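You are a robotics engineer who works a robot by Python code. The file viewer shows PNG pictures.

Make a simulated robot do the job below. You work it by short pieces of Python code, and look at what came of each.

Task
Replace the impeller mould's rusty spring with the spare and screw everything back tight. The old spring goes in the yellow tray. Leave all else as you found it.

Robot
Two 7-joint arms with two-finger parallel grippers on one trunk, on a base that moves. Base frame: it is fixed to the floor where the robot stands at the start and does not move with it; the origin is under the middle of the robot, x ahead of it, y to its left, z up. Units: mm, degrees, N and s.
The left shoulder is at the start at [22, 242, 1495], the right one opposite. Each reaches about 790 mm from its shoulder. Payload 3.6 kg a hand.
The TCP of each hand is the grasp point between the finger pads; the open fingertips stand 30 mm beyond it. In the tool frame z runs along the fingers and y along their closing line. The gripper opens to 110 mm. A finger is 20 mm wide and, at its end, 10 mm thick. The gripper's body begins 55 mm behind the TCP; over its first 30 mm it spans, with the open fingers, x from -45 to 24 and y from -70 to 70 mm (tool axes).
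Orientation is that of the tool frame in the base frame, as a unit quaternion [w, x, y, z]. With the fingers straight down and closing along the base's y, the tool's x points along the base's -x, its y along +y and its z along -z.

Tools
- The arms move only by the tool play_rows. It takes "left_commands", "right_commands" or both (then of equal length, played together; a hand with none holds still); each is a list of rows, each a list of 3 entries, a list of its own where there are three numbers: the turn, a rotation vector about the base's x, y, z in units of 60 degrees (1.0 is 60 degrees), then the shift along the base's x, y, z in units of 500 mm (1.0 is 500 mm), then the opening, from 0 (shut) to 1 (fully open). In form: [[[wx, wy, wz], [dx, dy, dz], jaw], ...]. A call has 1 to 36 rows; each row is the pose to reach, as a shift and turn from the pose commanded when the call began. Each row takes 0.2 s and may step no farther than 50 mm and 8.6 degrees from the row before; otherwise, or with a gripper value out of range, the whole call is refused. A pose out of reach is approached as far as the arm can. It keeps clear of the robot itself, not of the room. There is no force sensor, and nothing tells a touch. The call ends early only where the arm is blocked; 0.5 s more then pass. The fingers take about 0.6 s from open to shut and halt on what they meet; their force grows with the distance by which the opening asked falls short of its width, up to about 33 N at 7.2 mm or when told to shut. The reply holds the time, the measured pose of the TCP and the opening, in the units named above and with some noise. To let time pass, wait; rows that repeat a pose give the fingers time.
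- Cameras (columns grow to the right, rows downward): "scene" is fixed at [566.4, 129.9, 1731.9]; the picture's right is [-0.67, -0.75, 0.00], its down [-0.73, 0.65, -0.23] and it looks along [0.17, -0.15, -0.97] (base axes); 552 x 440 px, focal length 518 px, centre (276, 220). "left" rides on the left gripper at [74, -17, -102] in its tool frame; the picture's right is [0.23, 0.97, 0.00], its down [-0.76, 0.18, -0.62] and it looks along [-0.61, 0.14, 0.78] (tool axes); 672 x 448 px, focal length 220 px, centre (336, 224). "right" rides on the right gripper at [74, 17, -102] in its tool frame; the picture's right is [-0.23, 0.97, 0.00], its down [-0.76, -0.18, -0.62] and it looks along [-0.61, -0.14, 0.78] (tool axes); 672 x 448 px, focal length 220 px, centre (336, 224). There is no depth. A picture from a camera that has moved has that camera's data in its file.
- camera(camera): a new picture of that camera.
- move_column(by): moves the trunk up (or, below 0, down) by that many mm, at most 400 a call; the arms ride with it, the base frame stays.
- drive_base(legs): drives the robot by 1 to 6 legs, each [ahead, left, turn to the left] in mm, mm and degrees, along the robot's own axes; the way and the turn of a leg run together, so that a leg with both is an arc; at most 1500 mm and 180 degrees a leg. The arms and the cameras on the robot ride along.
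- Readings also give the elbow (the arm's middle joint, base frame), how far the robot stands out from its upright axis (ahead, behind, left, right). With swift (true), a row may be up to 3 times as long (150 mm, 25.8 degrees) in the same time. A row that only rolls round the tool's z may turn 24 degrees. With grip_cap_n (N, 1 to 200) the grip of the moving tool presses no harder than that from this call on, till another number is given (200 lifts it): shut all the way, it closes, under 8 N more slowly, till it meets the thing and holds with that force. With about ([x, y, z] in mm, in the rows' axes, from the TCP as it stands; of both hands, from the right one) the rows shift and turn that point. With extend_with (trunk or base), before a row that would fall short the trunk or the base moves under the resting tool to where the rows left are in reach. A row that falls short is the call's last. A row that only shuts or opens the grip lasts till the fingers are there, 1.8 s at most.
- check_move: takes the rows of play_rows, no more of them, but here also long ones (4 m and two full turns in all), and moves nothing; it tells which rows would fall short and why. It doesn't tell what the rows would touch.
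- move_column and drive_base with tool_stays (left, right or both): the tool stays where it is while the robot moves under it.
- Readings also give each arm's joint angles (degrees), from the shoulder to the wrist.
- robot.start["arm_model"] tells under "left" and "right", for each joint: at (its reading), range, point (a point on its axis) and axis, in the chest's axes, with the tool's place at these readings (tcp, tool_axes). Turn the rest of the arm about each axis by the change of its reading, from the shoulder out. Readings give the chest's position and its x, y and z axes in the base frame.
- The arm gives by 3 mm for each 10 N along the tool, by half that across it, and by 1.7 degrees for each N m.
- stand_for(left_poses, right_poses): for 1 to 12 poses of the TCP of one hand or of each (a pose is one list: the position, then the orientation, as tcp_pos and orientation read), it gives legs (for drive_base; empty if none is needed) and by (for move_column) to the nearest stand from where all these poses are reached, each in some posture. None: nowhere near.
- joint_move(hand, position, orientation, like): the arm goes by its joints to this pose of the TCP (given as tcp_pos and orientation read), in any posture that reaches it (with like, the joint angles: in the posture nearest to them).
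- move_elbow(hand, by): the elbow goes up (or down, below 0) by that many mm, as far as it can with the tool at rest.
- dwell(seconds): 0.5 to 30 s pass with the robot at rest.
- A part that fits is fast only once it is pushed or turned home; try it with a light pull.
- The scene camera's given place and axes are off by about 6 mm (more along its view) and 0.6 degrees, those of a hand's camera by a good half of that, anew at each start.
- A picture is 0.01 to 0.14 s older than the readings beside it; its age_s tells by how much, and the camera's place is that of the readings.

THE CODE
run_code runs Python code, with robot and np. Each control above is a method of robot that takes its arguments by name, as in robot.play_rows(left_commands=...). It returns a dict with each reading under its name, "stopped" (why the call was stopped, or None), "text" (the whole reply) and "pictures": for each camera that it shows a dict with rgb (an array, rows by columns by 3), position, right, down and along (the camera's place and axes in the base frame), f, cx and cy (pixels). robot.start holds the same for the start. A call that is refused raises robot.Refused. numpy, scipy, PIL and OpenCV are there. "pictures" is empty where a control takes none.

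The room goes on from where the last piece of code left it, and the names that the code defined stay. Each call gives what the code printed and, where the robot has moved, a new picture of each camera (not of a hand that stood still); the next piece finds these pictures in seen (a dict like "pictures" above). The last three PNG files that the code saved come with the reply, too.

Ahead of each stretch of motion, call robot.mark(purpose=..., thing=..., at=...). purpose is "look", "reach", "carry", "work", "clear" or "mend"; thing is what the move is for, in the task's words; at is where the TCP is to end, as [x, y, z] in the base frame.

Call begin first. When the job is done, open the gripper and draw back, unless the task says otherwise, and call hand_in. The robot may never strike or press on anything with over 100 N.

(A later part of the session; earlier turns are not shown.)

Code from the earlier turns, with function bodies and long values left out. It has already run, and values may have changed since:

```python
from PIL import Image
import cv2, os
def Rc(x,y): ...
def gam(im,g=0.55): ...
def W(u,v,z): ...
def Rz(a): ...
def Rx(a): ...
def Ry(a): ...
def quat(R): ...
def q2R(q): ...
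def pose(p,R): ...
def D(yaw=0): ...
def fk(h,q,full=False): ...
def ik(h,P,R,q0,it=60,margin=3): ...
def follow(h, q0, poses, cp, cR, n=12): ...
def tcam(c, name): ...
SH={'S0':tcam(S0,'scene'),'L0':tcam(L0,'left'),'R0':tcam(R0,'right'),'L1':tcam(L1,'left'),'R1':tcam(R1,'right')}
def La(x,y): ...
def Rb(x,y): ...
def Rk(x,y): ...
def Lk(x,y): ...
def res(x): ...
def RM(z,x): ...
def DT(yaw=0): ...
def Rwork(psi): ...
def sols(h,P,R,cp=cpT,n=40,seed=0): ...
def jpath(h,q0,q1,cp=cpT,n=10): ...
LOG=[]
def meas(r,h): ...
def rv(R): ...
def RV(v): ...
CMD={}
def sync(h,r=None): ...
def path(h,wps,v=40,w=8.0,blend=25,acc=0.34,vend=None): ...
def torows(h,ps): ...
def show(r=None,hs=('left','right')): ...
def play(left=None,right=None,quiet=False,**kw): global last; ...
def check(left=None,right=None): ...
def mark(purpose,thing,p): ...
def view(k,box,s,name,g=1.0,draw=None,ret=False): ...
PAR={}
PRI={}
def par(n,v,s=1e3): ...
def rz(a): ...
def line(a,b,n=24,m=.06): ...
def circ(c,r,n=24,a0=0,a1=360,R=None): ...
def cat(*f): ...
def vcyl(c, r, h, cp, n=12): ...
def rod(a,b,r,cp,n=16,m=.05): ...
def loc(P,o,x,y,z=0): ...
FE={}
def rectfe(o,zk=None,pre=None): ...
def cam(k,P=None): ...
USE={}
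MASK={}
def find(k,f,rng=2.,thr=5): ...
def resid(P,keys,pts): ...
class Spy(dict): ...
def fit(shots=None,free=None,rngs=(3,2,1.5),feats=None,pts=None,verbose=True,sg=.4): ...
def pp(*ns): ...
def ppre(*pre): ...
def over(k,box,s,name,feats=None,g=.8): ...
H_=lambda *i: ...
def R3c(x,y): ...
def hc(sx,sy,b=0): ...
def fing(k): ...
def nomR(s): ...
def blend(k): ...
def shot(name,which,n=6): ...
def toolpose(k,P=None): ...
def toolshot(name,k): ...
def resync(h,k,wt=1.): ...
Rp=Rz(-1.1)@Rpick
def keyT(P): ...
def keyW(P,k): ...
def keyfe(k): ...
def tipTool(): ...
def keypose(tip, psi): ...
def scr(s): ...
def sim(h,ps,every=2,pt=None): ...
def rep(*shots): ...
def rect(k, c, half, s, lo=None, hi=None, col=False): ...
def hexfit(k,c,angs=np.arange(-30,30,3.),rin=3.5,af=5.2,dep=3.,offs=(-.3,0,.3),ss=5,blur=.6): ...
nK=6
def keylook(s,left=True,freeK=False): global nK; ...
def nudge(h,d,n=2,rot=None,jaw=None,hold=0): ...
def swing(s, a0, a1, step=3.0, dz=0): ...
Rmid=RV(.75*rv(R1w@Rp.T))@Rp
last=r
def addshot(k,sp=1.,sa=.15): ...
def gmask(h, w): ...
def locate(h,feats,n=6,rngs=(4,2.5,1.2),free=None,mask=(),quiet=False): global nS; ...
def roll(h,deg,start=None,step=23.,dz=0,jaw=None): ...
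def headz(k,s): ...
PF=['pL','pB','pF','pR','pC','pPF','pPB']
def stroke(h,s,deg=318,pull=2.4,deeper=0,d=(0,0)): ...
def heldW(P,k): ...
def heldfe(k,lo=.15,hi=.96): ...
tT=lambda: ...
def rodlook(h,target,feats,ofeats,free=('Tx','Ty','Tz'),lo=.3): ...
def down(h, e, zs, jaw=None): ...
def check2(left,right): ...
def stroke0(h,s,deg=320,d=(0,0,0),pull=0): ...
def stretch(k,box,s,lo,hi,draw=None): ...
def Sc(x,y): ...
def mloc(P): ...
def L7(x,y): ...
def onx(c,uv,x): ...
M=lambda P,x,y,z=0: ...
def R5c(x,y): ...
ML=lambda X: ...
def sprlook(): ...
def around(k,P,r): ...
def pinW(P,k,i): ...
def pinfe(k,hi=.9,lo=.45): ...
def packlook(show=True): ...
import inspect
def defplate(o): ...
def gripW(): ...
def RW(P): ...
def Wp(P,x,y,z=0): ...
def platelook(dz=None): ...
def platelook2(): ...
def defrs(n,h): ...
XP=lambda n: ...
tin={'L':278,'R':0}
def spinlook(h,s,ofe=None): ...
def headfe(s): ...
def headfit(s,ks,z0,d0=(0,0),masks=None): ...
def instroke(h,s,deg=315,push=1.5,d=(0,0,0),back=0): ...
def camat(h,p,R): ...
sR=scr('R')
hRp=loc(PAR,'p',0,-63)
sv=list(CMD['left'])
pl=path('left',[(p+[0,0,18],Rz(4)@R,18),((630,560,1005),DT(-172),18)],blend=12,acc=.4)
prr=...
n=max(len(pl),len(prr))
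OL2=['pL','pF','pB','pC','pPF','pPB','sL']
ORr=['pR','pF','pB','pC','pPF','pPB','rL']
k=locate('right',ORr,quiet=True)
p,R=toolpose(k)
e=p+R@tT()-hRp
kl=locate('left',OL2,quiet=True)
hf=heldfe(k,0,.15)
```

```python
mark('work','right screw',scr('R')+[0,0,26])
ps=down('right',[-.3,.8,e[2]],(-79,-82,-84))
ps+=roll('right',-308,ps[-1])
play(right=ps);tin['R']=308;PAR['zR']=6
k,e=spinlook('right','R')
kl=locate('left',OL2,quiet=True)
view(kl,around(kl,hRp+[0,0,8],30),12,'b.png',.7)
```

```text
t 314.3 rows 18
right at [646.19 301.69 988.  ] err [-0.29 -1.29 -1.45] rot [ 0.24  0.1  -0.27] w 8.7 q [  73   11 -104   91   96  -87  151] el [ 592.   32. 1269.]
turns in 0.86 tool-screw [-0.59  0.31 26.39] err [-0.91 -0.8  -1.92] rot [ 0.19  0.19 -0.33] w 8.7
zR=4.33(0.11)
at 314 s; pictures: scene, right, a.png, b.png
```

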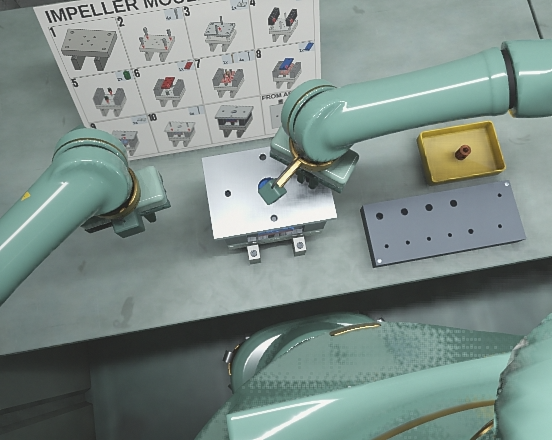

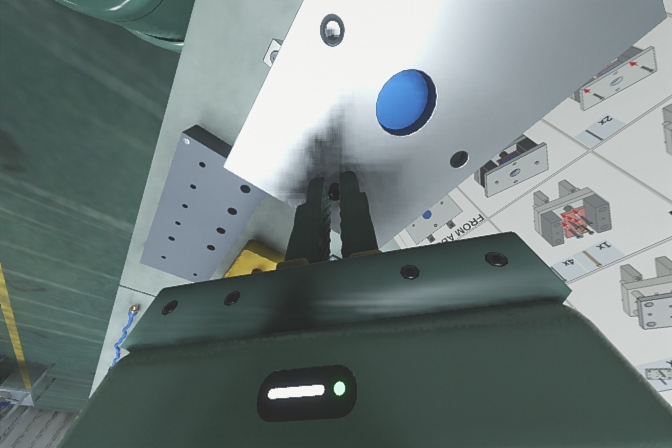

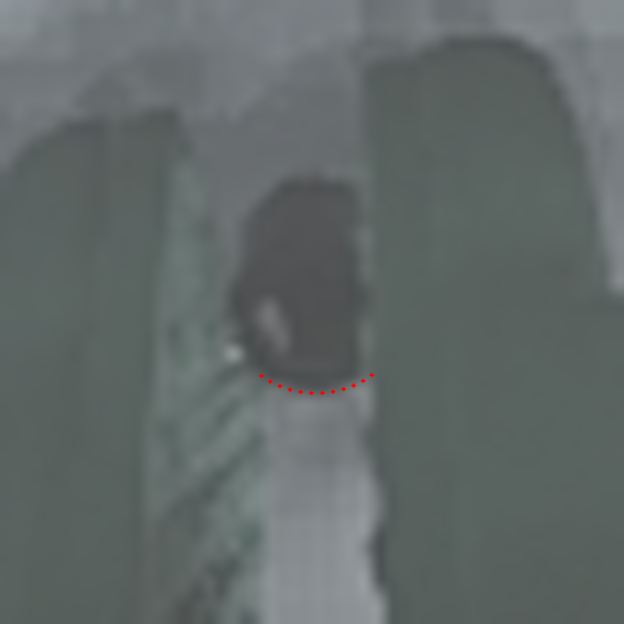

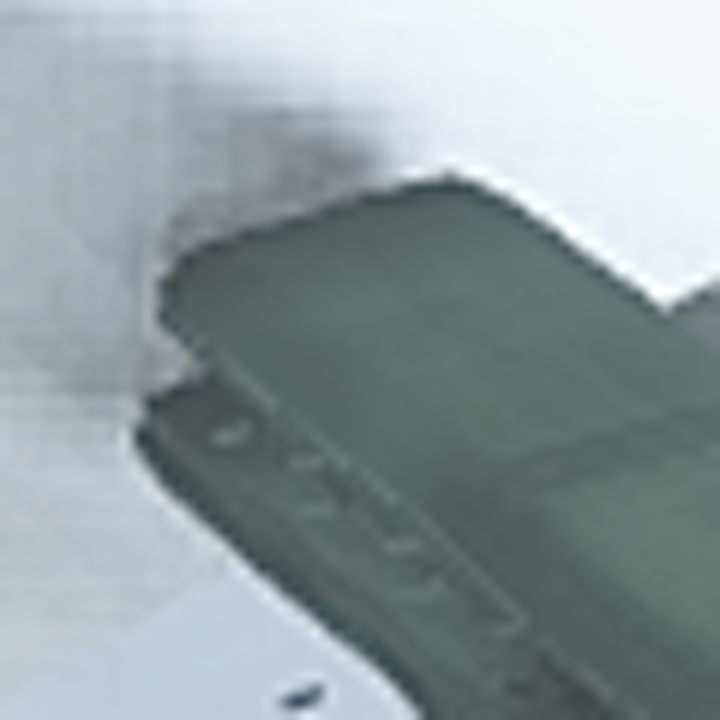

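```python
for i,dz in enumerate((-1.2,-.7,0,0,0)):
    PAR['zR']=max(PAR['zR']-.85,0)
    if i and e[2]<24.8:dz=.6
    k,e=instroke('right','R',313,0,(.3,-.2,dz) if i==0 else (0,0,dz),back=313)
    if last.get('stopped'):break
print(CMD['right'][0]-scr('R'))
```

```text
t 321.7 rows 32
right at [646.51 302.12 985.2 ] err [-0.27 -0.66 -3.05] rot [ 0.35  0.09 -0.2 ] w 8.0 q [  73   11 -104   91   96  -87  151] el [ 594.   29. 1269.]
turns in 1.73 tool-screw [ 0.07 -0.27 24.63] err [-0.55 -1.18 -2.48] rot [ 0.24  0.05 -0.24] w 8.0
zR=3.28(0.11)
t 329.3 rows 32
right at [646.39 302.52 985.6 ] err [-0.4  -0.26 -3.25] rot [ 0.25  0.33 -0.27] w 8.5 q [  74   11 -104   91   97  -87  150] el [ 596.   32. 1273.]
turns in 2.59 tool-screw [-0.1   0.03 25.07] err [-0.72 -0.88 -2.64] rot [ 0.17  0.38 -0.08] w 8.5
zR=2.59(0.11)
t 337.0 rows 32
right at [646.17 302.5  985.5 ] err [-0.62 -0.28 -3.35] rot [ 0.35  0.09 -0.36] w 9.0 q [  74   11 -105   91   96  -86  151] el [ 596.   32. 1273.]
turns in 3.46 tool-screw [-0.27  0.07 25.01] err [-0.89 -0.84 -2.71] rot [ 0.24  0.22 -0.48] w 9.0
zR=1.54(0.11)
t 344.9 rows 32
right at [646.17 301.91 986.8 ] err [-0.61 -0.87 -2.05] rot [ 0.25  0.21 -0.36] w 8.4 q [  74   11 -105   91   96  -86  151] el [ 596.   32. 1275.]
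turns in 4.33 tool-screw [-0.01 -0.08 25.47] err [-0.63 -0.99 -2.25] rot [ 0.12  0.28 -0.45] w 8.4
zR=0.79(0.11)
t 352.5 rows 32
right at [646.28 301.16 986.8 ] err [-0.5  -1.62 -2.05] rot [-0.21  0.25  0.21] w 8.5 q [  74   11 -104   90   97  -87  150] el [ 593.   31. 1270.]
turns in 5.20 tool-screw [ 1.1  -0.93 25.31] err [ 0.47 -1.84 -2.41] rot [-0.17  0.17  0.06] w 8.5
zR=0.02(0.12)
[ 0.62  0.91 27.71]
at 352 s; pictures: scene, a.png
```

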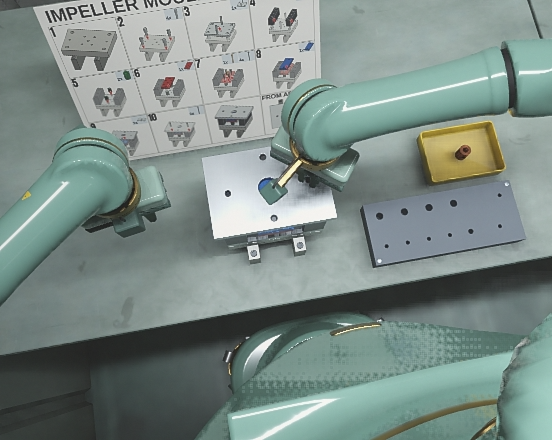

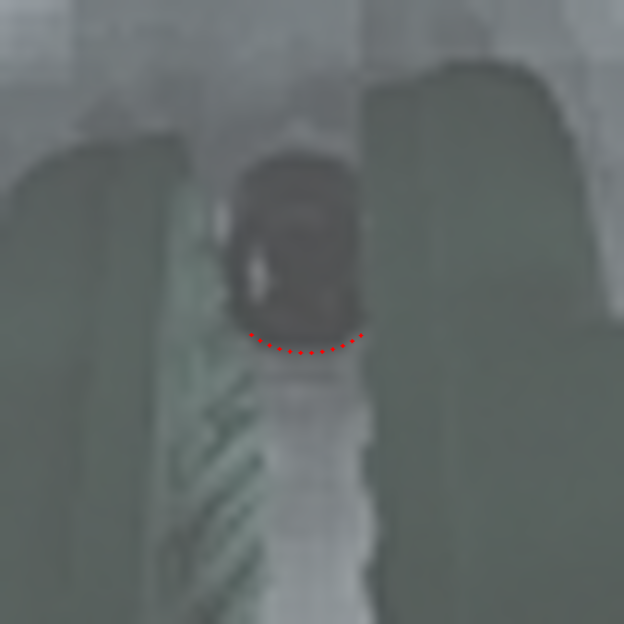

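```python
def desc(R):
    z=R[:,2];return 'tilt %.0f to %.0f, y %.0f'%(np.degrees(np.arccos(-z[2])),np.degrees(np.arctan2(z[1],z[0])),np.degrees(np.arctan2(R[1,1],R[0,1])))
for t,c,r in LOG:
    if t<56:print(t,c['right'][0].round(1),desc(c['right'][1]),c['right'][2],np.round(r['right_joint angles']),r['right_width'],'| L',c['left'][0].round(0))
print(desc(Rp),desc(Rmid),toolpose('R5')[0])
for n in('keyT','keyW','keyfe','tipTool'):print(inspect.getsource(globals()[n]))
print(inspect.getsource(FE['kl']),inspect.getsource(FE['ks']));print(USE['R5'],USE['R4'] if 'R4' in USE else '')
pp('ku','kv','kz','ka','kL','kS','kr','Kx','Ky','Kz','Ka','Kb','Kc')
```

```text
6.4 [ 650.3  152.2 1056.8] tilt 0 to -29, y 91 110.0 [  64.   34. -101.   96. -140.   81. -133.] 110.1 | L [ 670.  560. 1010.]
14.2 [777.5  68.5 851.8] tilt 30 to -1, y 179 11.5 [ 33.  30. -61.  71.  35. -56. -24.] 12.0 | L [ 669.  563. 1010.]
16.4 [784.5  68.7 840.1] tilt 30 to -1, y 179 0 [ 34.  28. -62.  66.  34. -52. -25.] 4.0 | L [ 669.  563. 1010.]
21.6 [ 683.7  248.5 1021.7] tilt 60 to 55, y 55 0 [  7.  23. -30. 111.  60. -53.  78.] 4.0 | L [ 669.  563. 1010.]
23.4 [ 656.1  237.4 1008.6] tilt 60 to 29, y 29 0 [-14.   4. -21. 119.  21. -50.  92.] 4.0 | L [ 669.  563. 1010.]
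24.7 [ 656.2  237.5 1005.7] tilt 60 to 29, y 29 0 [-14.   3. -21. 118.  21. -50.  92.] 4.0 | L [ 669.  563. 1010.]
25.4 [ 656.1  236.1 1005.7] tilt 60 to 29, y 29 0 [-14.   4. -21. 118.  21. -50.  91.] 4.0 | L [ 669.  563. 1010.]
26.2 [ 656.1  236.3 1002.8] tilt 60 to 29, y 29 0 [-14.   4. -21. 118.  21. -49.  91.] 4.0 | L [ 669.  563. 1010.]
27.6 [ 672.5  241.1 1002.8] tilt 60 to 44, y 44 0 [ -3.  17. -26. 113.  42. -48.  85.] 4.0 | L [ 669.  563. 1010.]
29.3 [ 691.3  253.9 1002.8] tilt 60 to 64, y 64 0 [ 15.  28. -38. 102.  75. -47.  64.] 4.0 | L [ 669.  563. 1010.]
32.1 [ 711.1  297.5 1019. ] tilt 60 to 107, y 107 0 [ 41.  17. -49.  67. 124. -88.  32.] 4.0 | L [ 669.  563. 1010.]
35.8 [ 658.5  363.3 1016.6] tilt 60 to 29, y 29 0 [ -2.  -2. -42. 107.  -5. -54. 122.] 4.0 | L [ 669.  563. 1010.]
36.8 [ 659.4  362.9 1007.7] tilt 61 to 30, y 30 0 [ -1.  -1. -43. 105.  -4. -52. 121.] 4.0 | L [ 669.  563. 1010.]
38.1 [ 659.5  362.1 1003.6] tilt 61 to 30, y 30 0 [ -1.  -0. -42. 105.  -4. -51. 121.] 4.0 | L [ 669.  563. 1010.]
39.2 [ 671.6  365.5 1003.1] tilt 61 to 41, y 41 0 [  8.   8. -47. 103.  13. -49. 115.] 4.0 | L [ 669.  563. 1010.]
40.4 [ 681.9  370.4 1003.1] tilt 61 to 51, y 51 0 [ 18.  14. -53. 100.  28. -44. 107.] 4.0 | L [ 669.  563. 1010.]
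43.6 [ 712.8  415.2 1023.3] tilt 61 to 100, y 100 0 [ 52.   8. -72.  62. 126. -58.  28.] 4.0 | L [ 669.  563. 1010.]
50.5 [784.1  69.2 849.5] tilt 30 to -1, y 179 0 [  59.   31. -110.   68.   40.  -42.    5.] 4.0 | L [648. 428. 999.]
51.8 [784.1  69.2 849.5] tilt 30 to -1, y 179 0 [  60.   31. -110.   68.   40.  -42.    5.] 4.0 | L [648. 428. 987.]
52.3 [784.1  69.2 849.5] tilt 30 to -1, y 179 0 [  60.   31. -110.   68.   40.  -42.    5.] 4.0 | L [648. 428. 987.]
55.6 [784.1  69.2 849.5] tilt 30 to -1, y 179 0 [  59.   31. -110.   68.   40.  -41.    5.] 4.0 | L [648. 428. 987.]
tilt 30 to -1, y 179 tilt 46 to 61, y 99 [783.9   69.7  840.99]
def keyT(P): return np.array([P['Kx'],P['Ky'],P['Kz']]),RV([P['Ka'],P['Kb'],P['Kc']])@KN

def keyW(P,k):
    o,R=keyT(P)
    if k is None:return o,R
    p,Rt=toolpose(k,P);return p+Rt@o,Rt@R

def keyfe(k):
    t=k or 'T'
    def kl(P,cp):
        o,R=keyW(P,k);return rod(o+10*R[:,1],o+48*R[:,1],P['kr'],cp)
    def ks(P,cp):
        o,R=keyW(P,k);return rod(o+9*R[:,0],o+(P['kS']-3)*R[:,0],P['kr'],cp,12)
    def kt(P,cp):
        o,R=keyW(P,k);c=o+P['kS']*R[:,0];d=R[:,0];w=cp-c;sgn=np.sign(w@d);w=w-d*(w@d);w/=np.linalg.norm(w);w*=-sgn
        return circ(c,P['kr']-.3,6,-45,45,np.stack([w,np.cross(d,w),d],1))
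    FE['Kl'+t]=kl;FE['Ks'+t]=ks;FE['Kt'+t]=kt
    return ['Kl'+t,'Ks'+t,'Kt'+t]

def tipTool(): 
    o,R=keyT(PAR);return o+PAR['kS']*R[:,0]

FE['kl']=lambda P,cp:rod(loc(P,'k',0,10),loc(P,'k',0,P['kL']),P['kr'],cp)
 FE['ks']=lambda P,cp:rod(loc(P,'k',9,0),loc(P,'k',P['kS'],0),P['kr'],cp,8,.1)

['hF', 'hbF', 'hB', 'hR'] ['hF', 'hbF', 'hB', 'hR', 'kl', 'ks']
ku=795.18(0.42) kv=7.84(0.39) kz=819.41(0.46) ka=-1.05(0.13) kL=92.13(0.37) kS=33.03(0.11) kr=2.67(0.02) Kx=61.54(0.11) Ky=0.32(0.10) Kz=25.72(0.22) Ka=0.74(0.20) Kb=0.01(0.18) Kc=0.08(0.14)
at 352 s; pictures: none, as the robot has not moved
```

```python
p,R,j=CMD['right']
mark('clear','right screw',p+[0,0,25])
play(right=[(p,R,17)])
k=locate('right',PF+['sR'],n=12)
def hexshow(k,s,fit_c=True,rin=2.8):
    headfit(s,[k],0.)
    c=np.array([PAR['H'+s+'u'],PAR['H'+s+'v'],PAR['pz']+PAR['sh']+PAR['H'+s+'z']])
    o=hexfit(k,c,rin=rin);print(k,s,' '.join('%d:%.2f'%(a,b) for a,b in o[:,:2]),'best',o[o[:,1].argmin()])
    return c,o
c,o=hexshow(k,'R');kHR=k
im=SH[k]['img'];b=around(k,c,12);cr=im[b[1]:b[3],b[0]:b[2]].mean(2);cr=np.clip((cr-cr.min())/35,0,1)*255
Image.fromarray(cv2.resize(cr.astype(np.uint8),None,fx=24,fy=24,interpolation=cv2.INTER_CUBIC)).save('b.png')
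pk=toolpose('R5')[0]+[1,1,0]
pre=pk-13*Rp[:,2]
Rm=RV(.5*rv(Rp@R.T))@R
prr=path('right',[(p+[0,0,24],Rz(5)@R,17),((690,185,990),Rm,14),(pk-75*Rp[:,2],Rp,11.5),(pre,Rp,11.5)],blend=18)
sim('right',prr,2,np.array([0,0,30]));check(right=prr)
```

```text
t 353.0 rows 1
right at [647.84 301.29 986.9 ] err [ 1.06 -1.48 -1.95] rot [0.35 0.09 0.05] w 17.3 q [  74   11 -104   91   96  -87  150] el [ 593.   31. 1270.]
R227 pL:0/0.00 pB:19/0.17 pF:12/0.25 pR:12/0.13 pC:40/0.36 pPF:24/0.37 pPB:24/0.14 sR:24/0.20 [ 0.6   1.18 -0.2  -0.06  0.06 -0.19]
R227 tool [647.91 302.24 987.18] err [ 1.13 -0.54 -1.67] rot [ 0.31  0.15 -0.17]
head 0.021983117766694704 -0.40337240201665736 -0.3448269333143398 [np.float64(0.45), np.float64(0.64), np.float64(1.29)]
R227 R -30:1.13 -27:1.38 -24:1.59 -21:1.73 -18:1.75 -15:1.73 -12:1.69 -9:1.64 -6:1.57 -3:1.53 0:1.48 3:1.49 6:1.09 9:0.92 12:0.74 15:0.77 18:0.65 21:0.68 24:0.73 27:0.89 best [18.    0.65  0.    0.3 ]
0 [ 647.  303. 1001.] [647. 303. 971.] cam [ 599.  360. 1103.] [  75.   11. -104.   92.   98.  -88.  149.] 0.0
2 [ 655.  281. 1009.] [656. 280. 979.] cam [ 592.  332. 1106.] [  77.   14. -104.   94.   98.  -91.  138.] 0.0
4 [ 666.  250. 1003.] [669. 247. 973.] cam [ 588.  290. 1094.] [  77.   17. -106.   96.   95.  -93.  124.] 0.0
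6 [677. 220. 997.] [682. 215. 967.] cam [ 587.  243. 1083.] [  77.   20. -108.   99.   89.  -94.  109.] 0.0
8 [689. 189. 991.] [696. 184. 962.] cam [ 592.  194. 1072.] [  77.   24. -109.  101.   82.  -92.   94.] 0.0
10 [702. 161. 972.] [712. 156. 944.] cam [ 604.  145. 1050.] [  75.   28. -111.  101.   72.  -87.   77.] 0.0
12 [716. 133. 952.] [728. 129. 924.] cam [ 622.   98. 1029.] [  74.   32. -114.  100.   62.  -78.   59.] 0.0
14 [730. 105. 931.] [744. 103. 904.] cam [ 646.   52. 1008.] [  73.   35. -118.   97.   52.  -67.   42.] 0.0
16 [744.  78. 911.] [759.  77. 885.] cam [673.   9. 990.] [  73.   37. -122.   92.   42.  -54.   26.] 0.0
18 [772.  71. 864.] [787.  71. 838.] cam [704.  -1. 944.] [  68.   30. -124.   76.   39.  -42.   19.] 0.0
19 [778.  71. 852.] [793.  71. 826.] cam [711.  -1. 932.] [  67.   28. -124.   71.   39.  -39.   17.] 0.0
right every row is in reach
at 353 s; pictures: scene, right, a.png, b.png
```

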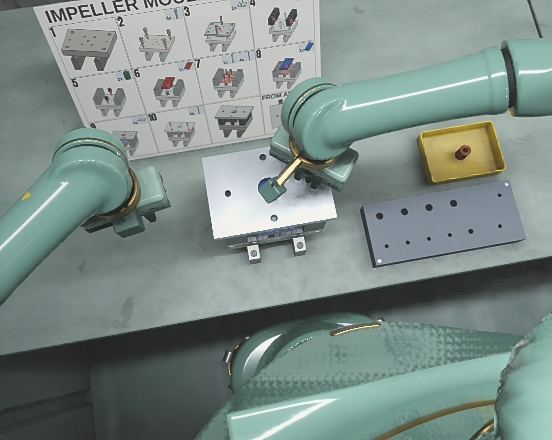

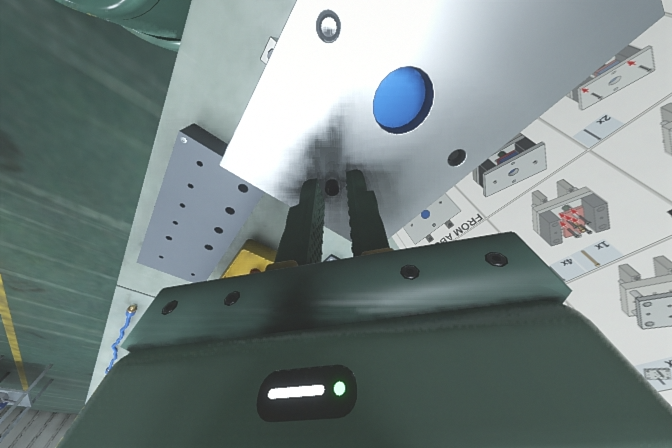

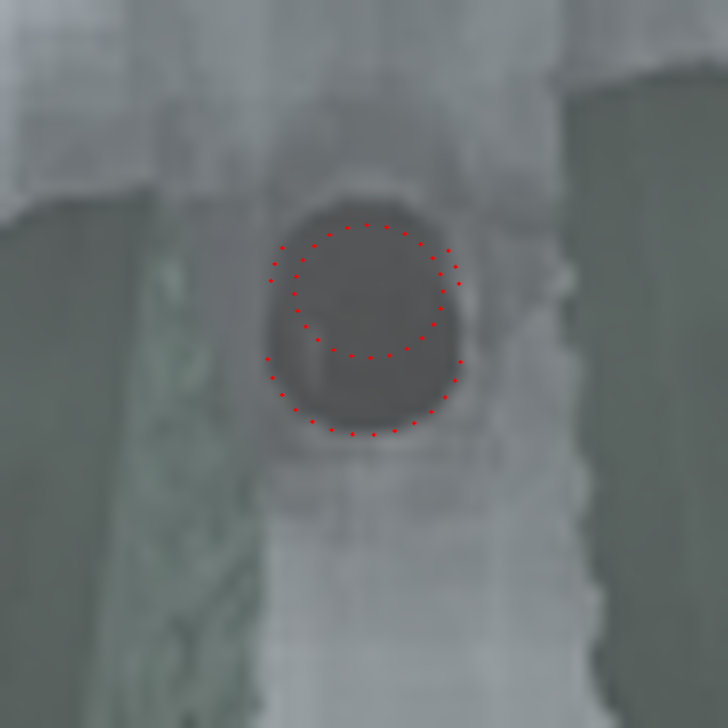

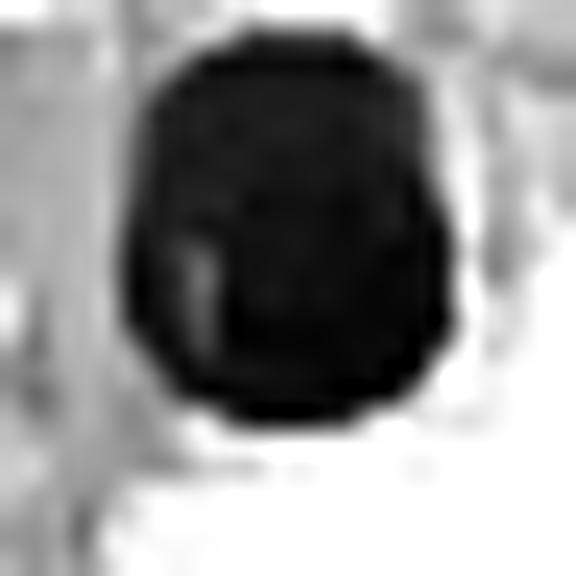

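```python
mark('reach','hex key',pk)
play(right=prr)
K0={n:PAR[n] for n in('ku','kv','kz','ka')}
k=locate('right',['hF','hbF','hB','hR'])
shot('S10','scene',8);addshot('S10',.3,.05);USE['S10']=['pL','pF','pR','pB','pC','rF','rL']+H_(0,1,2,6,7)
fit(shots=['S10'],free=lambda n:n.startswith('S10.'),sg=.25)
for n in K0:PRI[n]=(K0[n],2. if n!='kz' else .2)
USE[k]+=['kl','ks']
fit(shots=[k],free=list(K0),rngs=(4,2.5,1.2),sg=.25);pp(*K0);print(K0)
over(k,(200,60,480,280),5,'a.png',None,.6)
tgt=toolpose('R5')[0]+np.array([PAR['ku']-K0['ku'],PAR['kv']-K0['kv'],0]);print(tgt,toolpose(k)[0]-tgt,rv(toolpose(k)[1]@toolpose('R5')[1].T))
```

```text
t 357.5 rows 20
right at [778.57  69.2  851.1 ] err [ 0.17 -1.62 -1.15] rot [ 0.12  0.22 -0.1 ] w 12.1 q [  66   29 -122   70   40  -39   15] el [ 551.  -63. 1235.]
R228 hF:15/0.09 hbF:17/0.08 hB:19/0.05 hR:23/0.07 [ 0.34 -0.05 -0.81  0.06  0.02  0.05]
R228 tool [778.04  69.3  850.52] err [-0.36 -1.53 -1.72] rot [ 0.11  0.27 -0.08]
S10 pL:24/0.14 pF:24/0.15 pR:24/0.10 pB:24/0.11 pC:40/0.08 rF:24/0.05 rL:24/0.09 h0:16/0.15 h1:16/0.06 h2:16/0.05 h6:16/0.11 h7:16/0.12 [ 0.64 -0.14 -0.46  0.01  0.01 -0.08]
R228 hF:15/0.09 hbF:17/0.08 hB:19/0.06 hR:23/0.06 kl:18/0.06 ks:16/0.10 [ 0.34 -0.05 -0.81  0.06  0.02  0.05]
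ku=795.64(0.21) kv=9.30(0.08) kz=819.46(0.20) ka=-0.98(0.16)
{'ku': np.float64(795.179570518755), 'kv': np.float64(7.841601820162842), 'kz': np.float64(819.4107908727052), 'ka': np.float64(-1.0502388639435496)}
[784.36  71.16 840.99] [-6.32 -1.86  9.53] [0.15 0.36 0.03]
at 357 s; pictures: scene, right, a.png
```

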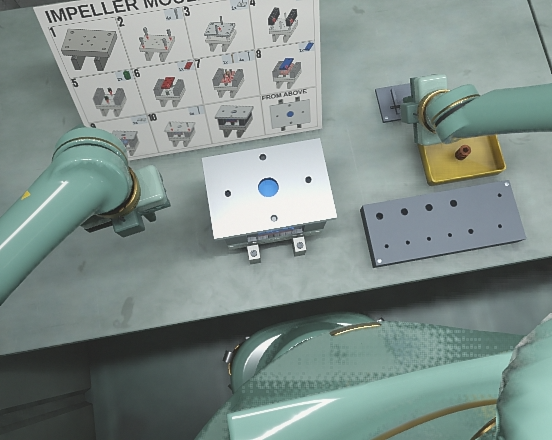

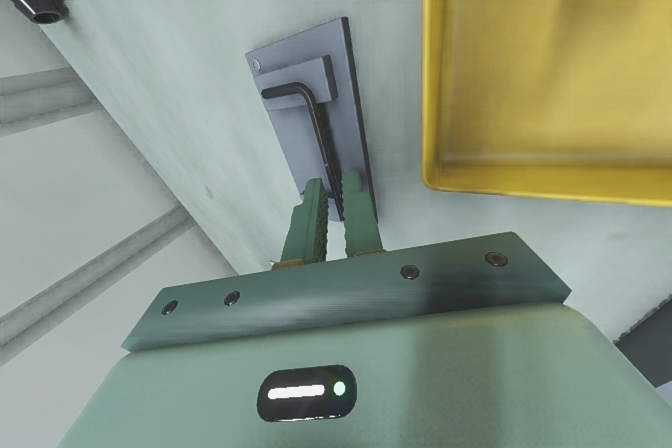

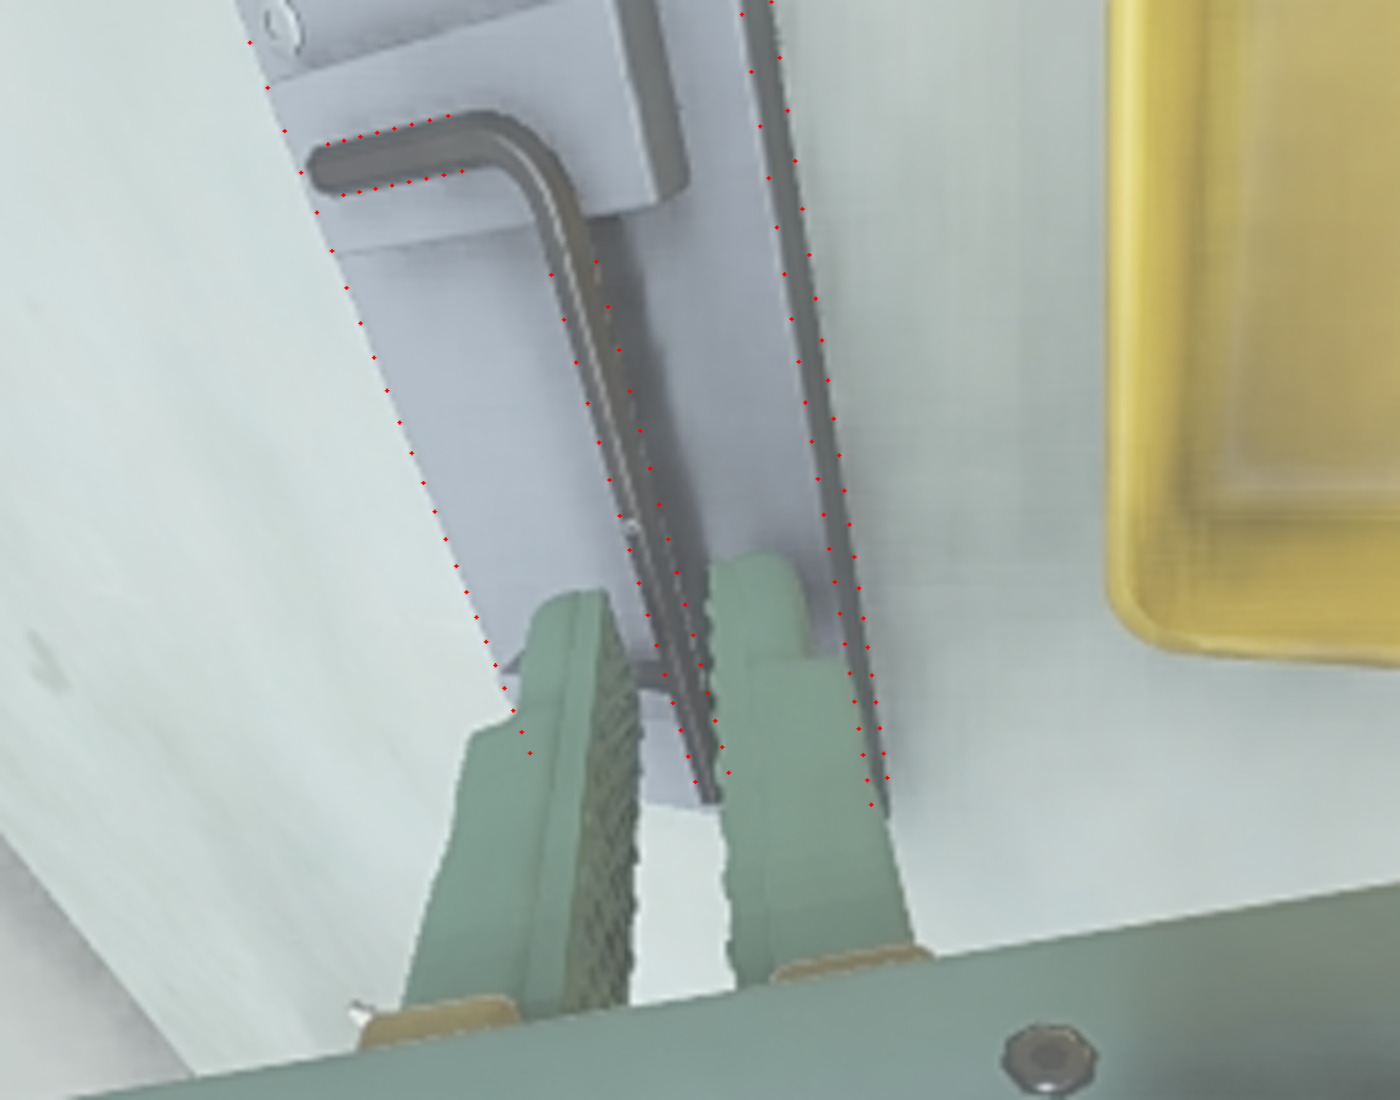

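```python
e=toolpose(k)[0]-tgt
p,R,j=CMD['right'];d=-e*[1,.6,1]
play(right=[(p+d*a,R,j) for a in(.3,.7,1)])
k=locate('right',['hF','hbF','hB','hR']);e=toolpose(k)[0]-tgt;print(e,Rp.T@e)
if abs((Rp.T@e)[1])<1.2 and abs((Rp.T@e)[2])<1.2:
    p,R,j=CMD['right'];play(right=[(p,R,0)])
    k=locate('right',['hF','hbF','hB','hR']);e=toolpose(k)[0]-tgt;print(e,Rp.T@e)
over(k,(200,60,480,280),5,'a.png',USE[k]+['kl','ks'],.6)
```

```text
t 358.3 rows 3
right at [784.68  71.3  842.4 ] err [-0.05 -0.64 -0.31] rot [ 0.06  0.28 -0.28] w 12.1 q [  65   27 -123   66   40  -36   14] el [ 554.  -53. 1228.]
R229 hF:15/0.19 hbF:17/0.12 hB:18/0.05 hR:24/0.05 [-0.41  0.56 -0.76  0.04  0.04  0.06]
R229 tool [784.59  71.17 841.95] err [-0.13 -0.77 -0.77] rot [ 0.11  0.28 -0.13]
[0.23 0.01 0.96] [-0.02 -0.68 -0.71]
t 358.9 rows 1
right at [784.9   71.32 842.3 ] err [ 0.18 -0.62 -0.41] rot [-0.02  0.2  -0.2 ] w 4.2 q [  65   26 -123   66   40  -37   14] el [ 554.  -53. 1228.]
R230 hF:17/0.11 hbF:19/0.09 hB:19/0.08 hR:24/0.08 [-0.47  0.54 -0.83  0.05  0.05  0.02]
R230 tool [784.8   71.15 841.82] err [ 0.07 -0.79 -0.89] rot [ 0.01  0.25 -0.14]
[ 0.44 -0.01  0.83] [-0.   -0.79 -0.5 ]
at 359 s; pictures: scene, right, a.png
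```

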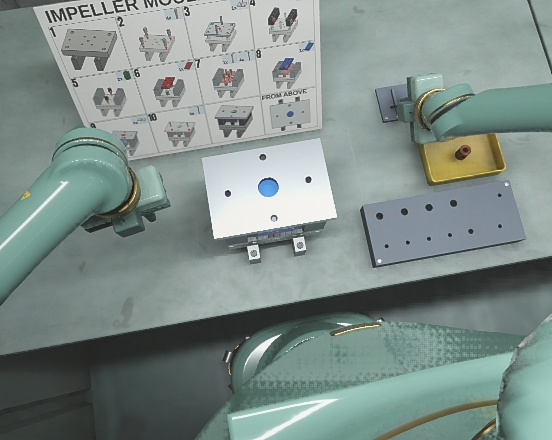

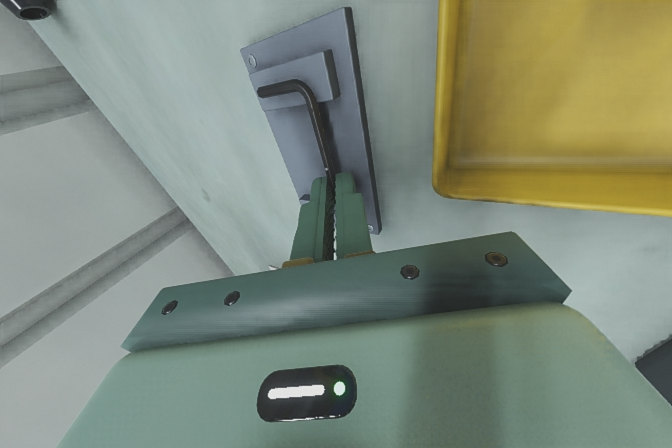

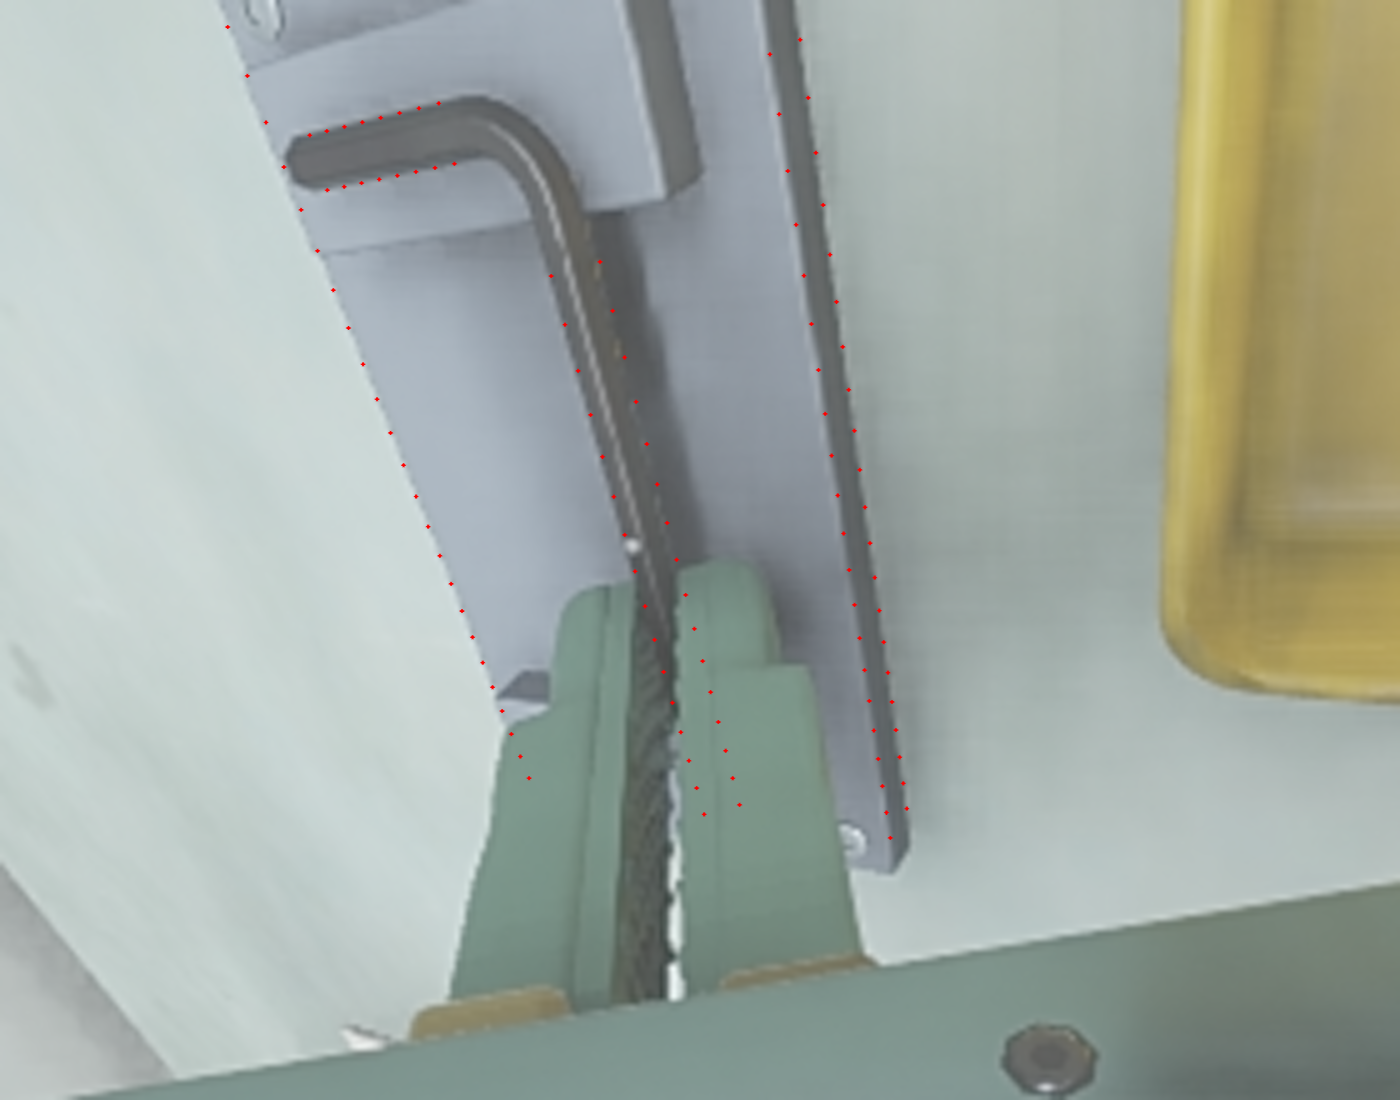

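```python
kKey=k;KEYCMD=list(CMD['right'])
p,R,j=CMD['right']
pt,Rt=keypose(scr('R')+[0,0,9],106)
print(pt,desc(Rt),np.linalg.norm(rv(Rt@R.T)))
Rm=RV(.55*rv(Rt@R.T))@R
prr=path('right',[(p+[-3,0,45],R,0),((725,175,1010),Rm,0),(pt+[0,-8,22],Rt,0),(pt,Rt,0)],blend=20)
sim('right',prr,1,tipTool())
sw=[keypose(scr('R')-[0,0,3],a)+(0,) for a in range(106,10,-8)]
check(right=prr+sw)
print(robot.check_move(right_commands=torows('right',prr))['text'])
```

```text
[ 711.53  297.13 1015.54] tilt 61 to 106, y 106 111.13240417407968
0 [784.  72. 856.] [828.   9. 834.] cam [717.   0. 936.] [  67.   28. -122.   70.   40.  -39.   14.] 0.0
1 [782.  73. 881.] [826.  10. 858.] cam [715.   1. 961.] [  70.   31. -123.   77.   43.  -42.   15.] 0.0
2 [776.  83. 901.] [814.  20. 872.] cam [710.  10. 982.] [  74.   32. -123.   81.   53.  -43.   13.] 0.0
3 [768.  96. 917.] [799.  33. 880.] cam [706.  22. 998.] [  78.   32. -124.   83.   65.  -43.   10.] 0.0
4 [761. 109. 932.] [784.  47. 888.] cam [ 701.   34. 1014.] [  80.   32. -124.   84.   78.  -44.    7.] 0.0
5 [754. 123. 948.] [768.  62. 898.] cam [ 696.   45. 1029.] [  82.   32. -123.   85.   89.  -45.    4.] 0.0
6 [747. 136. 963.] [752.  79. 908.] cam [ 691.   56. 1045.] [  83.   33. -121.   85.  100.  -47.    1.] 0.0
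7 [739. 149. 979.] [736.  96. 920.] cam [ 686.   67. 1060.] [  84.   33. -119.   85.  109.  -49.    0.] 0.0
8 [732. 162. 995.] [719. 114. 932.] cam [ 680.   78. 1074.] [  84.   34. -117.   85.  118.  -52.    0.] 0.0
9 [ 726.  176. 1009.] [704. 133. 945.] cam [ 675.   90. 1087.] [  84.   34. -114.   85.  126.  -54.    1.] 0.0
10 [ 723.  193. 1014.] [693. 157. 950.] cam [ 674.  105. 1091.] [  82.   33. -112.   82.  133.  -56.    1.] 0.0
11 [ 721.  211. 1019.] [682. 181. 955.] cam [ 673.  121. 1093.] [  80.   32. -109.   80.  140.  -57.    2.] 0.0
12 [ 719.  228. 1023.] [673. 207. 962.] cam [ 671.  136. 1096.] [  77.   31. -107.   77.  146.  -58.    3.] 0.0
13 [ 717.  246. 1027.] [664. 232. 969.] cam [ 669.  152. 1098.] [  75.   30. -105.   75.  151.  -59.    4.] 0.0
14 [ 715.  264. 1031.] [656. 258. 978.] cam [ 667.  168. 1100.] [  73.   29. -103.   73.  156.  -59.    5.] 0.0
15 [ 712.  282. 1036.] [649. 283. 988.] cam [ 665.  185. 1101.] [  70.   27. -100.   72.  161.  -58.    6.] 0.0
16 [ 712.  292. 1027.] [646. 297. 981.] cam [ 664.  195. 1092.] [ 67.  26. -98.  70. 161. -59.   7.] 0.1
17 [ 712.  297. 1016.] [646. 302. 970.] cam [ 664.  199. 1080.] [ 65.  24. -97.  67. 161. -59.   6.] 0.0
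right every row is in reach
every row is in reach
at 359 s; pictures: scene
```

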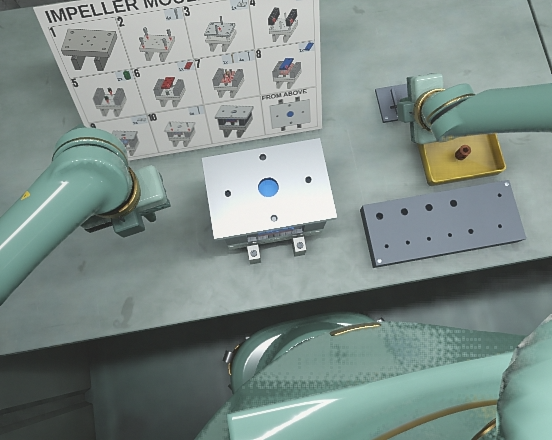

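```python
mark('carry','hex key',pt)
play(right=prr)
for n in('Kx','Ky','Kz'):PRI[n]=(PAR[n],.8)
for n in('Ka','Kb','Kc'):PRI[n]=(PAR[n],1.5)
def keylook2(s,freeK=False,show=True):
    global nK
    nK+=1;k='Rk%d'%nK;l='Lk%d'%nK
    shot(k,'right',10);kf=keyfe(k)
    USE[k]=kf+['s'+s,'pR','pB','pF','pPB']+(['rL','h6'] if s=='R' else ['pL','pC','pPF','sR']);MASK[k]=[[(290,210),(312,172),(352,168),(375,200),(385,245),(672,230),(672,448),(0,448),(120,345),(160,285),(270,260)]]
    shot(l,'left',8);USE[l]=kf[1:2]+['pF','pL','pB','pC','pPF','pPB','sL','sR'];MASK[l]=gmask('left',18);ks=[k,l]
    if not freeK:USE[k].remove(kf[2])
    fit(shots=ks,free=lambda n:'.' in n or(freeK and n[0]=='K'),rngs=(4,3,2,1.2),verbose=False,sg=.25);rep(*ks)
    o,Rk_=keyW(PAR,k);e=o+PAR['kS']*Rk_[:,0]-scr(s);psi=np.degrees(np.arctan2(Rk_[1,1],Rk_[0,1]))+90
    print(k,'tip-screw',e,'axis',Rk_[:,0]*57.3,'psi %.1f'%psi,'pose err',toolpose(k)[0]-CMD['right'][0],rv(toolpose(k)[1]@CMD['right'][1].T),'w',last['right_width'])
    if freeK:pp('Kx','Ky','Kz','Ka','Kb','Kc')
    c0=scr(s)+[0,0,10]
    if show:Image.fromarray(np.vstack([np.hstack([view(q,around(q,c0,40),8,None,.6),over(q,around(q,c0,40),8,None,kf+['s'+s])]) for q in ks])).save('a.png')
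    return k,e,psi
k,e,psi=keylook2('R',True)
```

```text
t 363.0 rows 18
right at [ 710.32  297.71 1013.3 ] err [-1.21  0.58 -2.24] rot [0.02 0.36 0.03] w 4.2 q [ 58  24 -83  67 148 -65  14] el [ 548.  -36. 1210.]
Rk20 KlRk20:32/0.11 KsRk20:24/0.09 KtRk20:6/0.19 sR:24/0.21 pR:19/0.09 pB:12/0.09 pF:10/0.06 pPB:24/0.15 rL:0/0.00 h6:0/0.00 [ 0.48 -0.33 -0.06 -0.07 -0.11 -0.2 ]
Lk20 KsRk20:24/0.35 pF:24/0.11 pL:24/0.06 pB:22/0.60 pC:40/0.17 pPF:24/0.36 pPB:24/0.14 sL:24/0.19 sR:24/0.23 [-0.44 -0.74 -0.48  0.03 -0.08 -0.14]
Rk20 tip-screw [-0.89  0.77  7.2 ] axis [ -0.61   0.93 -57.29] psi 105.7 pose err [-0.44 -0.14 -2.12] [ 0.06  0.23 -0.2 ] w 4.2
Kx=61.57(0.11) Ky=0.44(0.14) Kz=25.81(0.43) Ka=-0.20(0.42) Kb=0.03(0.53) Kc=0.22(0.22)
at 363 s; pictures: scene, right, a.png
```

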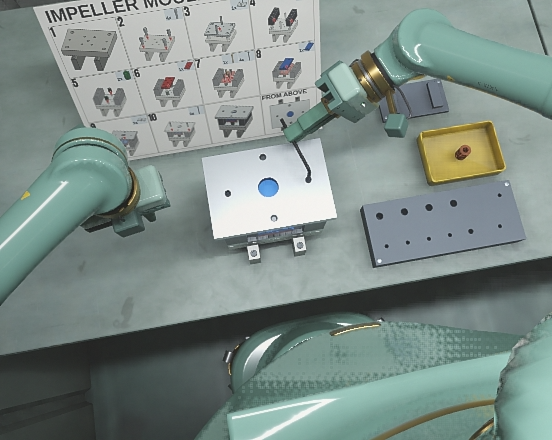

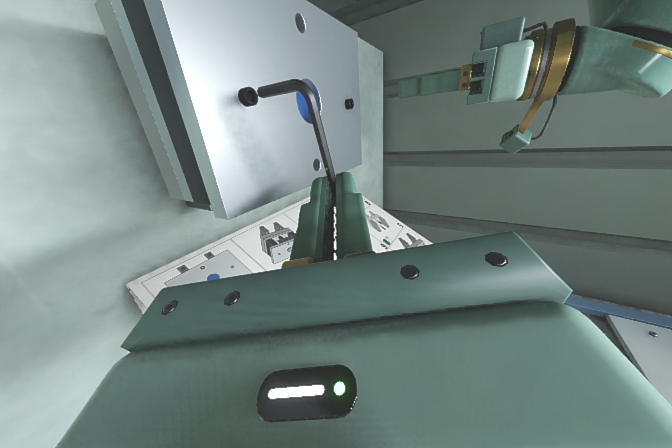

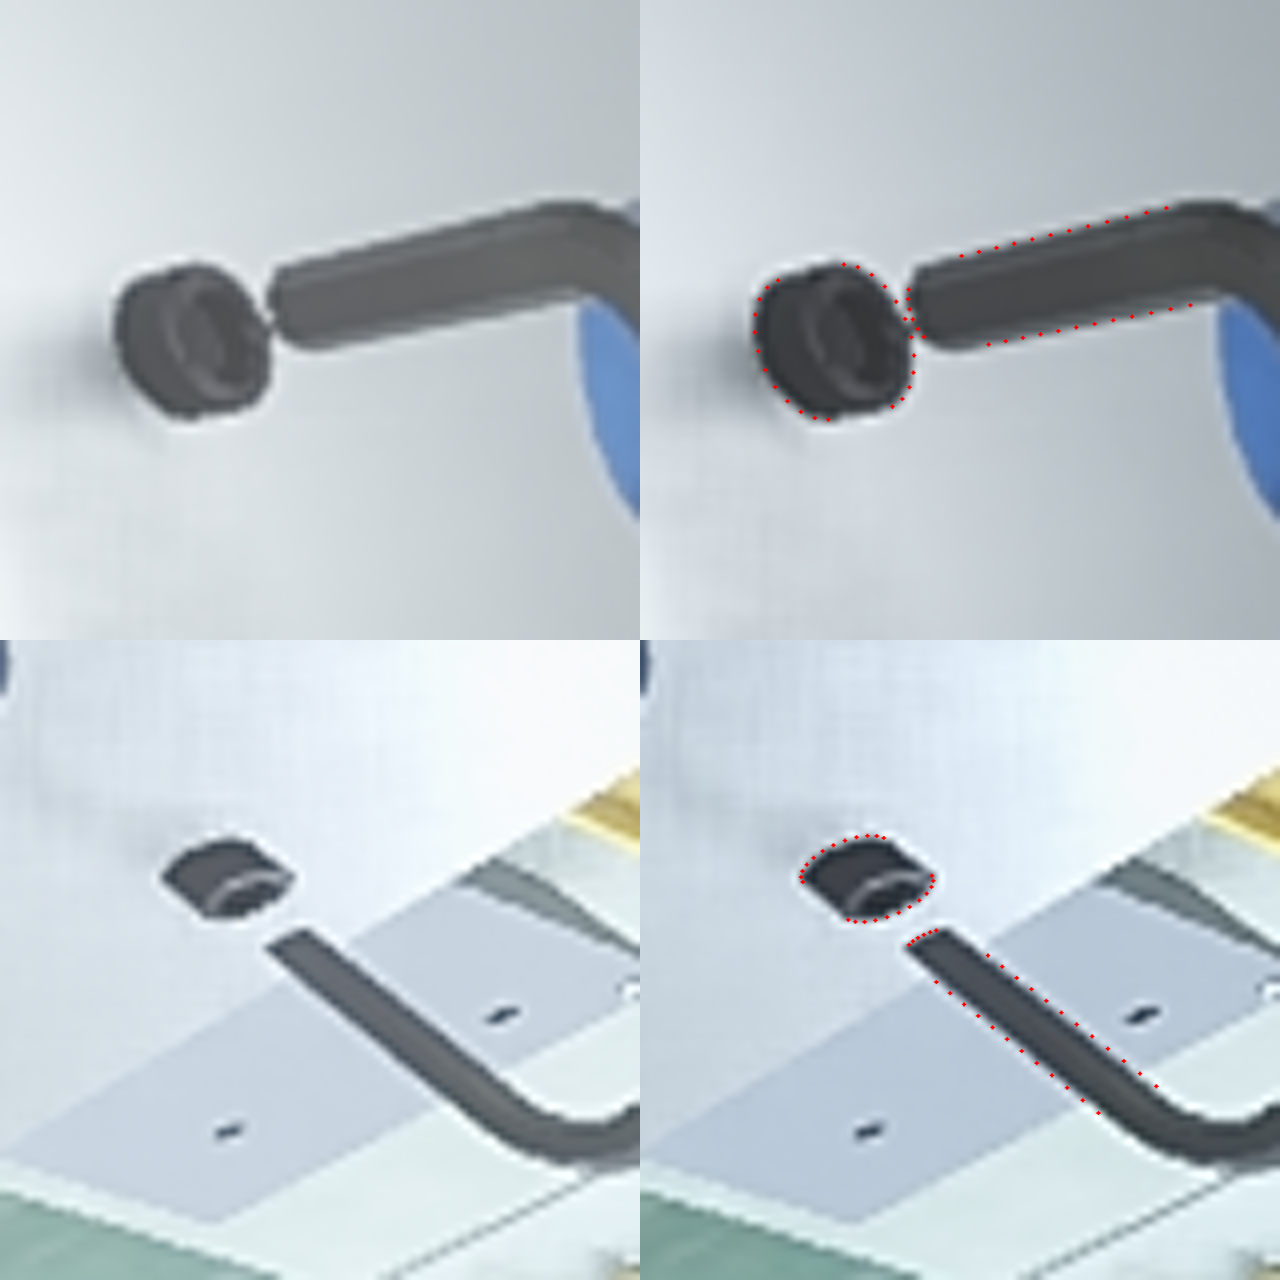

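```python
l='Lk%d'%nK
for n in('sRu','sRv','sLu','sLv'):PRI[n]=(PAR[n],1.)
print(scr('R'),scr('L'))
fit(shots=[k,l,kHR],free=lambda n:n in('sRu','sRv','sLu','sLv') or n.startswith((k+'.',l+'.')) or n[0]=='K',rngs=(2,1.2),sg=.25)
print(scr('R'),scr('L'));pp('Kx','Ky','Kz','Ka','Kb','Kc')
o,Rk_=keyW(PAR,k);e=o+PAR['kS']*Rk_[:,0]-scr('R');print(e,Rk_[:,0]*57.3)
for q in(k,kHR):
  for rin in(2.8,3.3):
    o=hexfit(q,scr('R'),rin=rin);print(q,rin,' '.join('%d:%.2f'%(a,b) for a,b in o[:,:2]),'best',o[o[:,1].argmin()])
def hexdraw(q,s,a):
    im=rect(q,scr(s),6,40);im2=im.copy()
    P=np.array([[240-40*3*np.sin(np.radians(a+60*i)),240-40*3*np.cos(np.radians(a+60*i))] for i in range(6)])
    cv2.polylines(im2,[P.round().astype(np.int32)],True,(255,0,0),1);return np.hstack([im,im2])
Image.fromarray(np.hstack([hexdraw(k,'R',18),hexdraw(kHR,'R',18)])).save('b.png')
```

```text
[646.16 301.87 961.14] [648.46 427.85 961.14]
Rk20 KlRk20:32/0.13 KsRk20:24/0.09 KtRk20:6/0.18 sR:24/0.06 pR:19/0.06 pB:12/0.09 pF:10/0.05 pPB:24/0.15 rL:0/0.00 h6:0/0.00 [ 0.32 -0.32  0.04 -0.1  -0.15 -0.2 ]
Lk20 KsRk20:24/0.37 pF:24/0.10 pL:24/0.05 pB:22/0.57 pC:40/0.18 pPF:24/0.35 pPB:24/0.14 sL:24/0.11 sR:24/0.24 [-0.2  -0.83 -0.68  0.01 -0.04 -0.17]
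R227 pL:0/0.00 pB:19/0.17 pF:12/0.25 pR:12/0.14 pC:40/0.35 pPF:24/0.37 pPB:24/0.15 sR:24/0.12 [ 0.6   1.18 -0.2  -0.06  0.06 -0.19]
[646.07 301.68 961.14] [648.61 427.65 961.14]
Kx=61.58(0.11) Ky=0.45(0.14) Kz=25.66(0.44) Ka=-0.28(0.42) Kb=0.05(0.53) Kc=0.20(0.22)
[-0.85  0.82  7.32] [ -0.59   0.98 -57.29]
Rk20 2.8 -30:1.75 -27:1.80 -24:1.83 -21:1.91 -18:1.89 -15:1.93 -12:1.94 -9:1.99 -6:1.96 -3:1.92 0:1.87 3:1.82 6:1.78 9:1.74 12:1.69 15:1.67 18:1.64 21:1.67 24:1.73 27:1.74 best [18.    1.64  0.    0.  ]
Rk20 3.3 -30:3.08 -27:3.12 -24:3.14 -21:3.23 -18:3.27 -15:3.20 -12:3.25 -9:3.22 -6:3.20 -3:3.18 0:3.16 3:3.13 6:3.14 9:3.14 12:3.14 15:3.11 18:3.09 21:3.08 24:3.07 27:3.06 best [27.    3.06  0.3   0.  ]
R227 2.8 -30:1.14 -27:1.30 -24:1.56 -21:1.75 -18:1.78 -15:1.74 -12:1.70 -9:1.64 -6:1.61 -3:1.54 0:1.53 3:1.46 6:1.00 9:0.92 12:0.77 15:0.68 18:0.70 21:0.67 24:0.66 27:0.99 best [24.    0.66 -0.3   0.3 ]
R227 3.3 -30:1.22 -27:1.34 -24:1.51 -21:1.64 -18:1.81 -15:1.87 -12:1.95 -9:1.94 -6:1.94 -3:1.93 0:1.92 3:1.90 6:1.04 9:0.97 12:0.86 15:0.78 18:0.83 21:0.87 24:0.79 27:1.04 best [15.    0.78  0.    0.  ]
at 363 s; pictures: b.png
```

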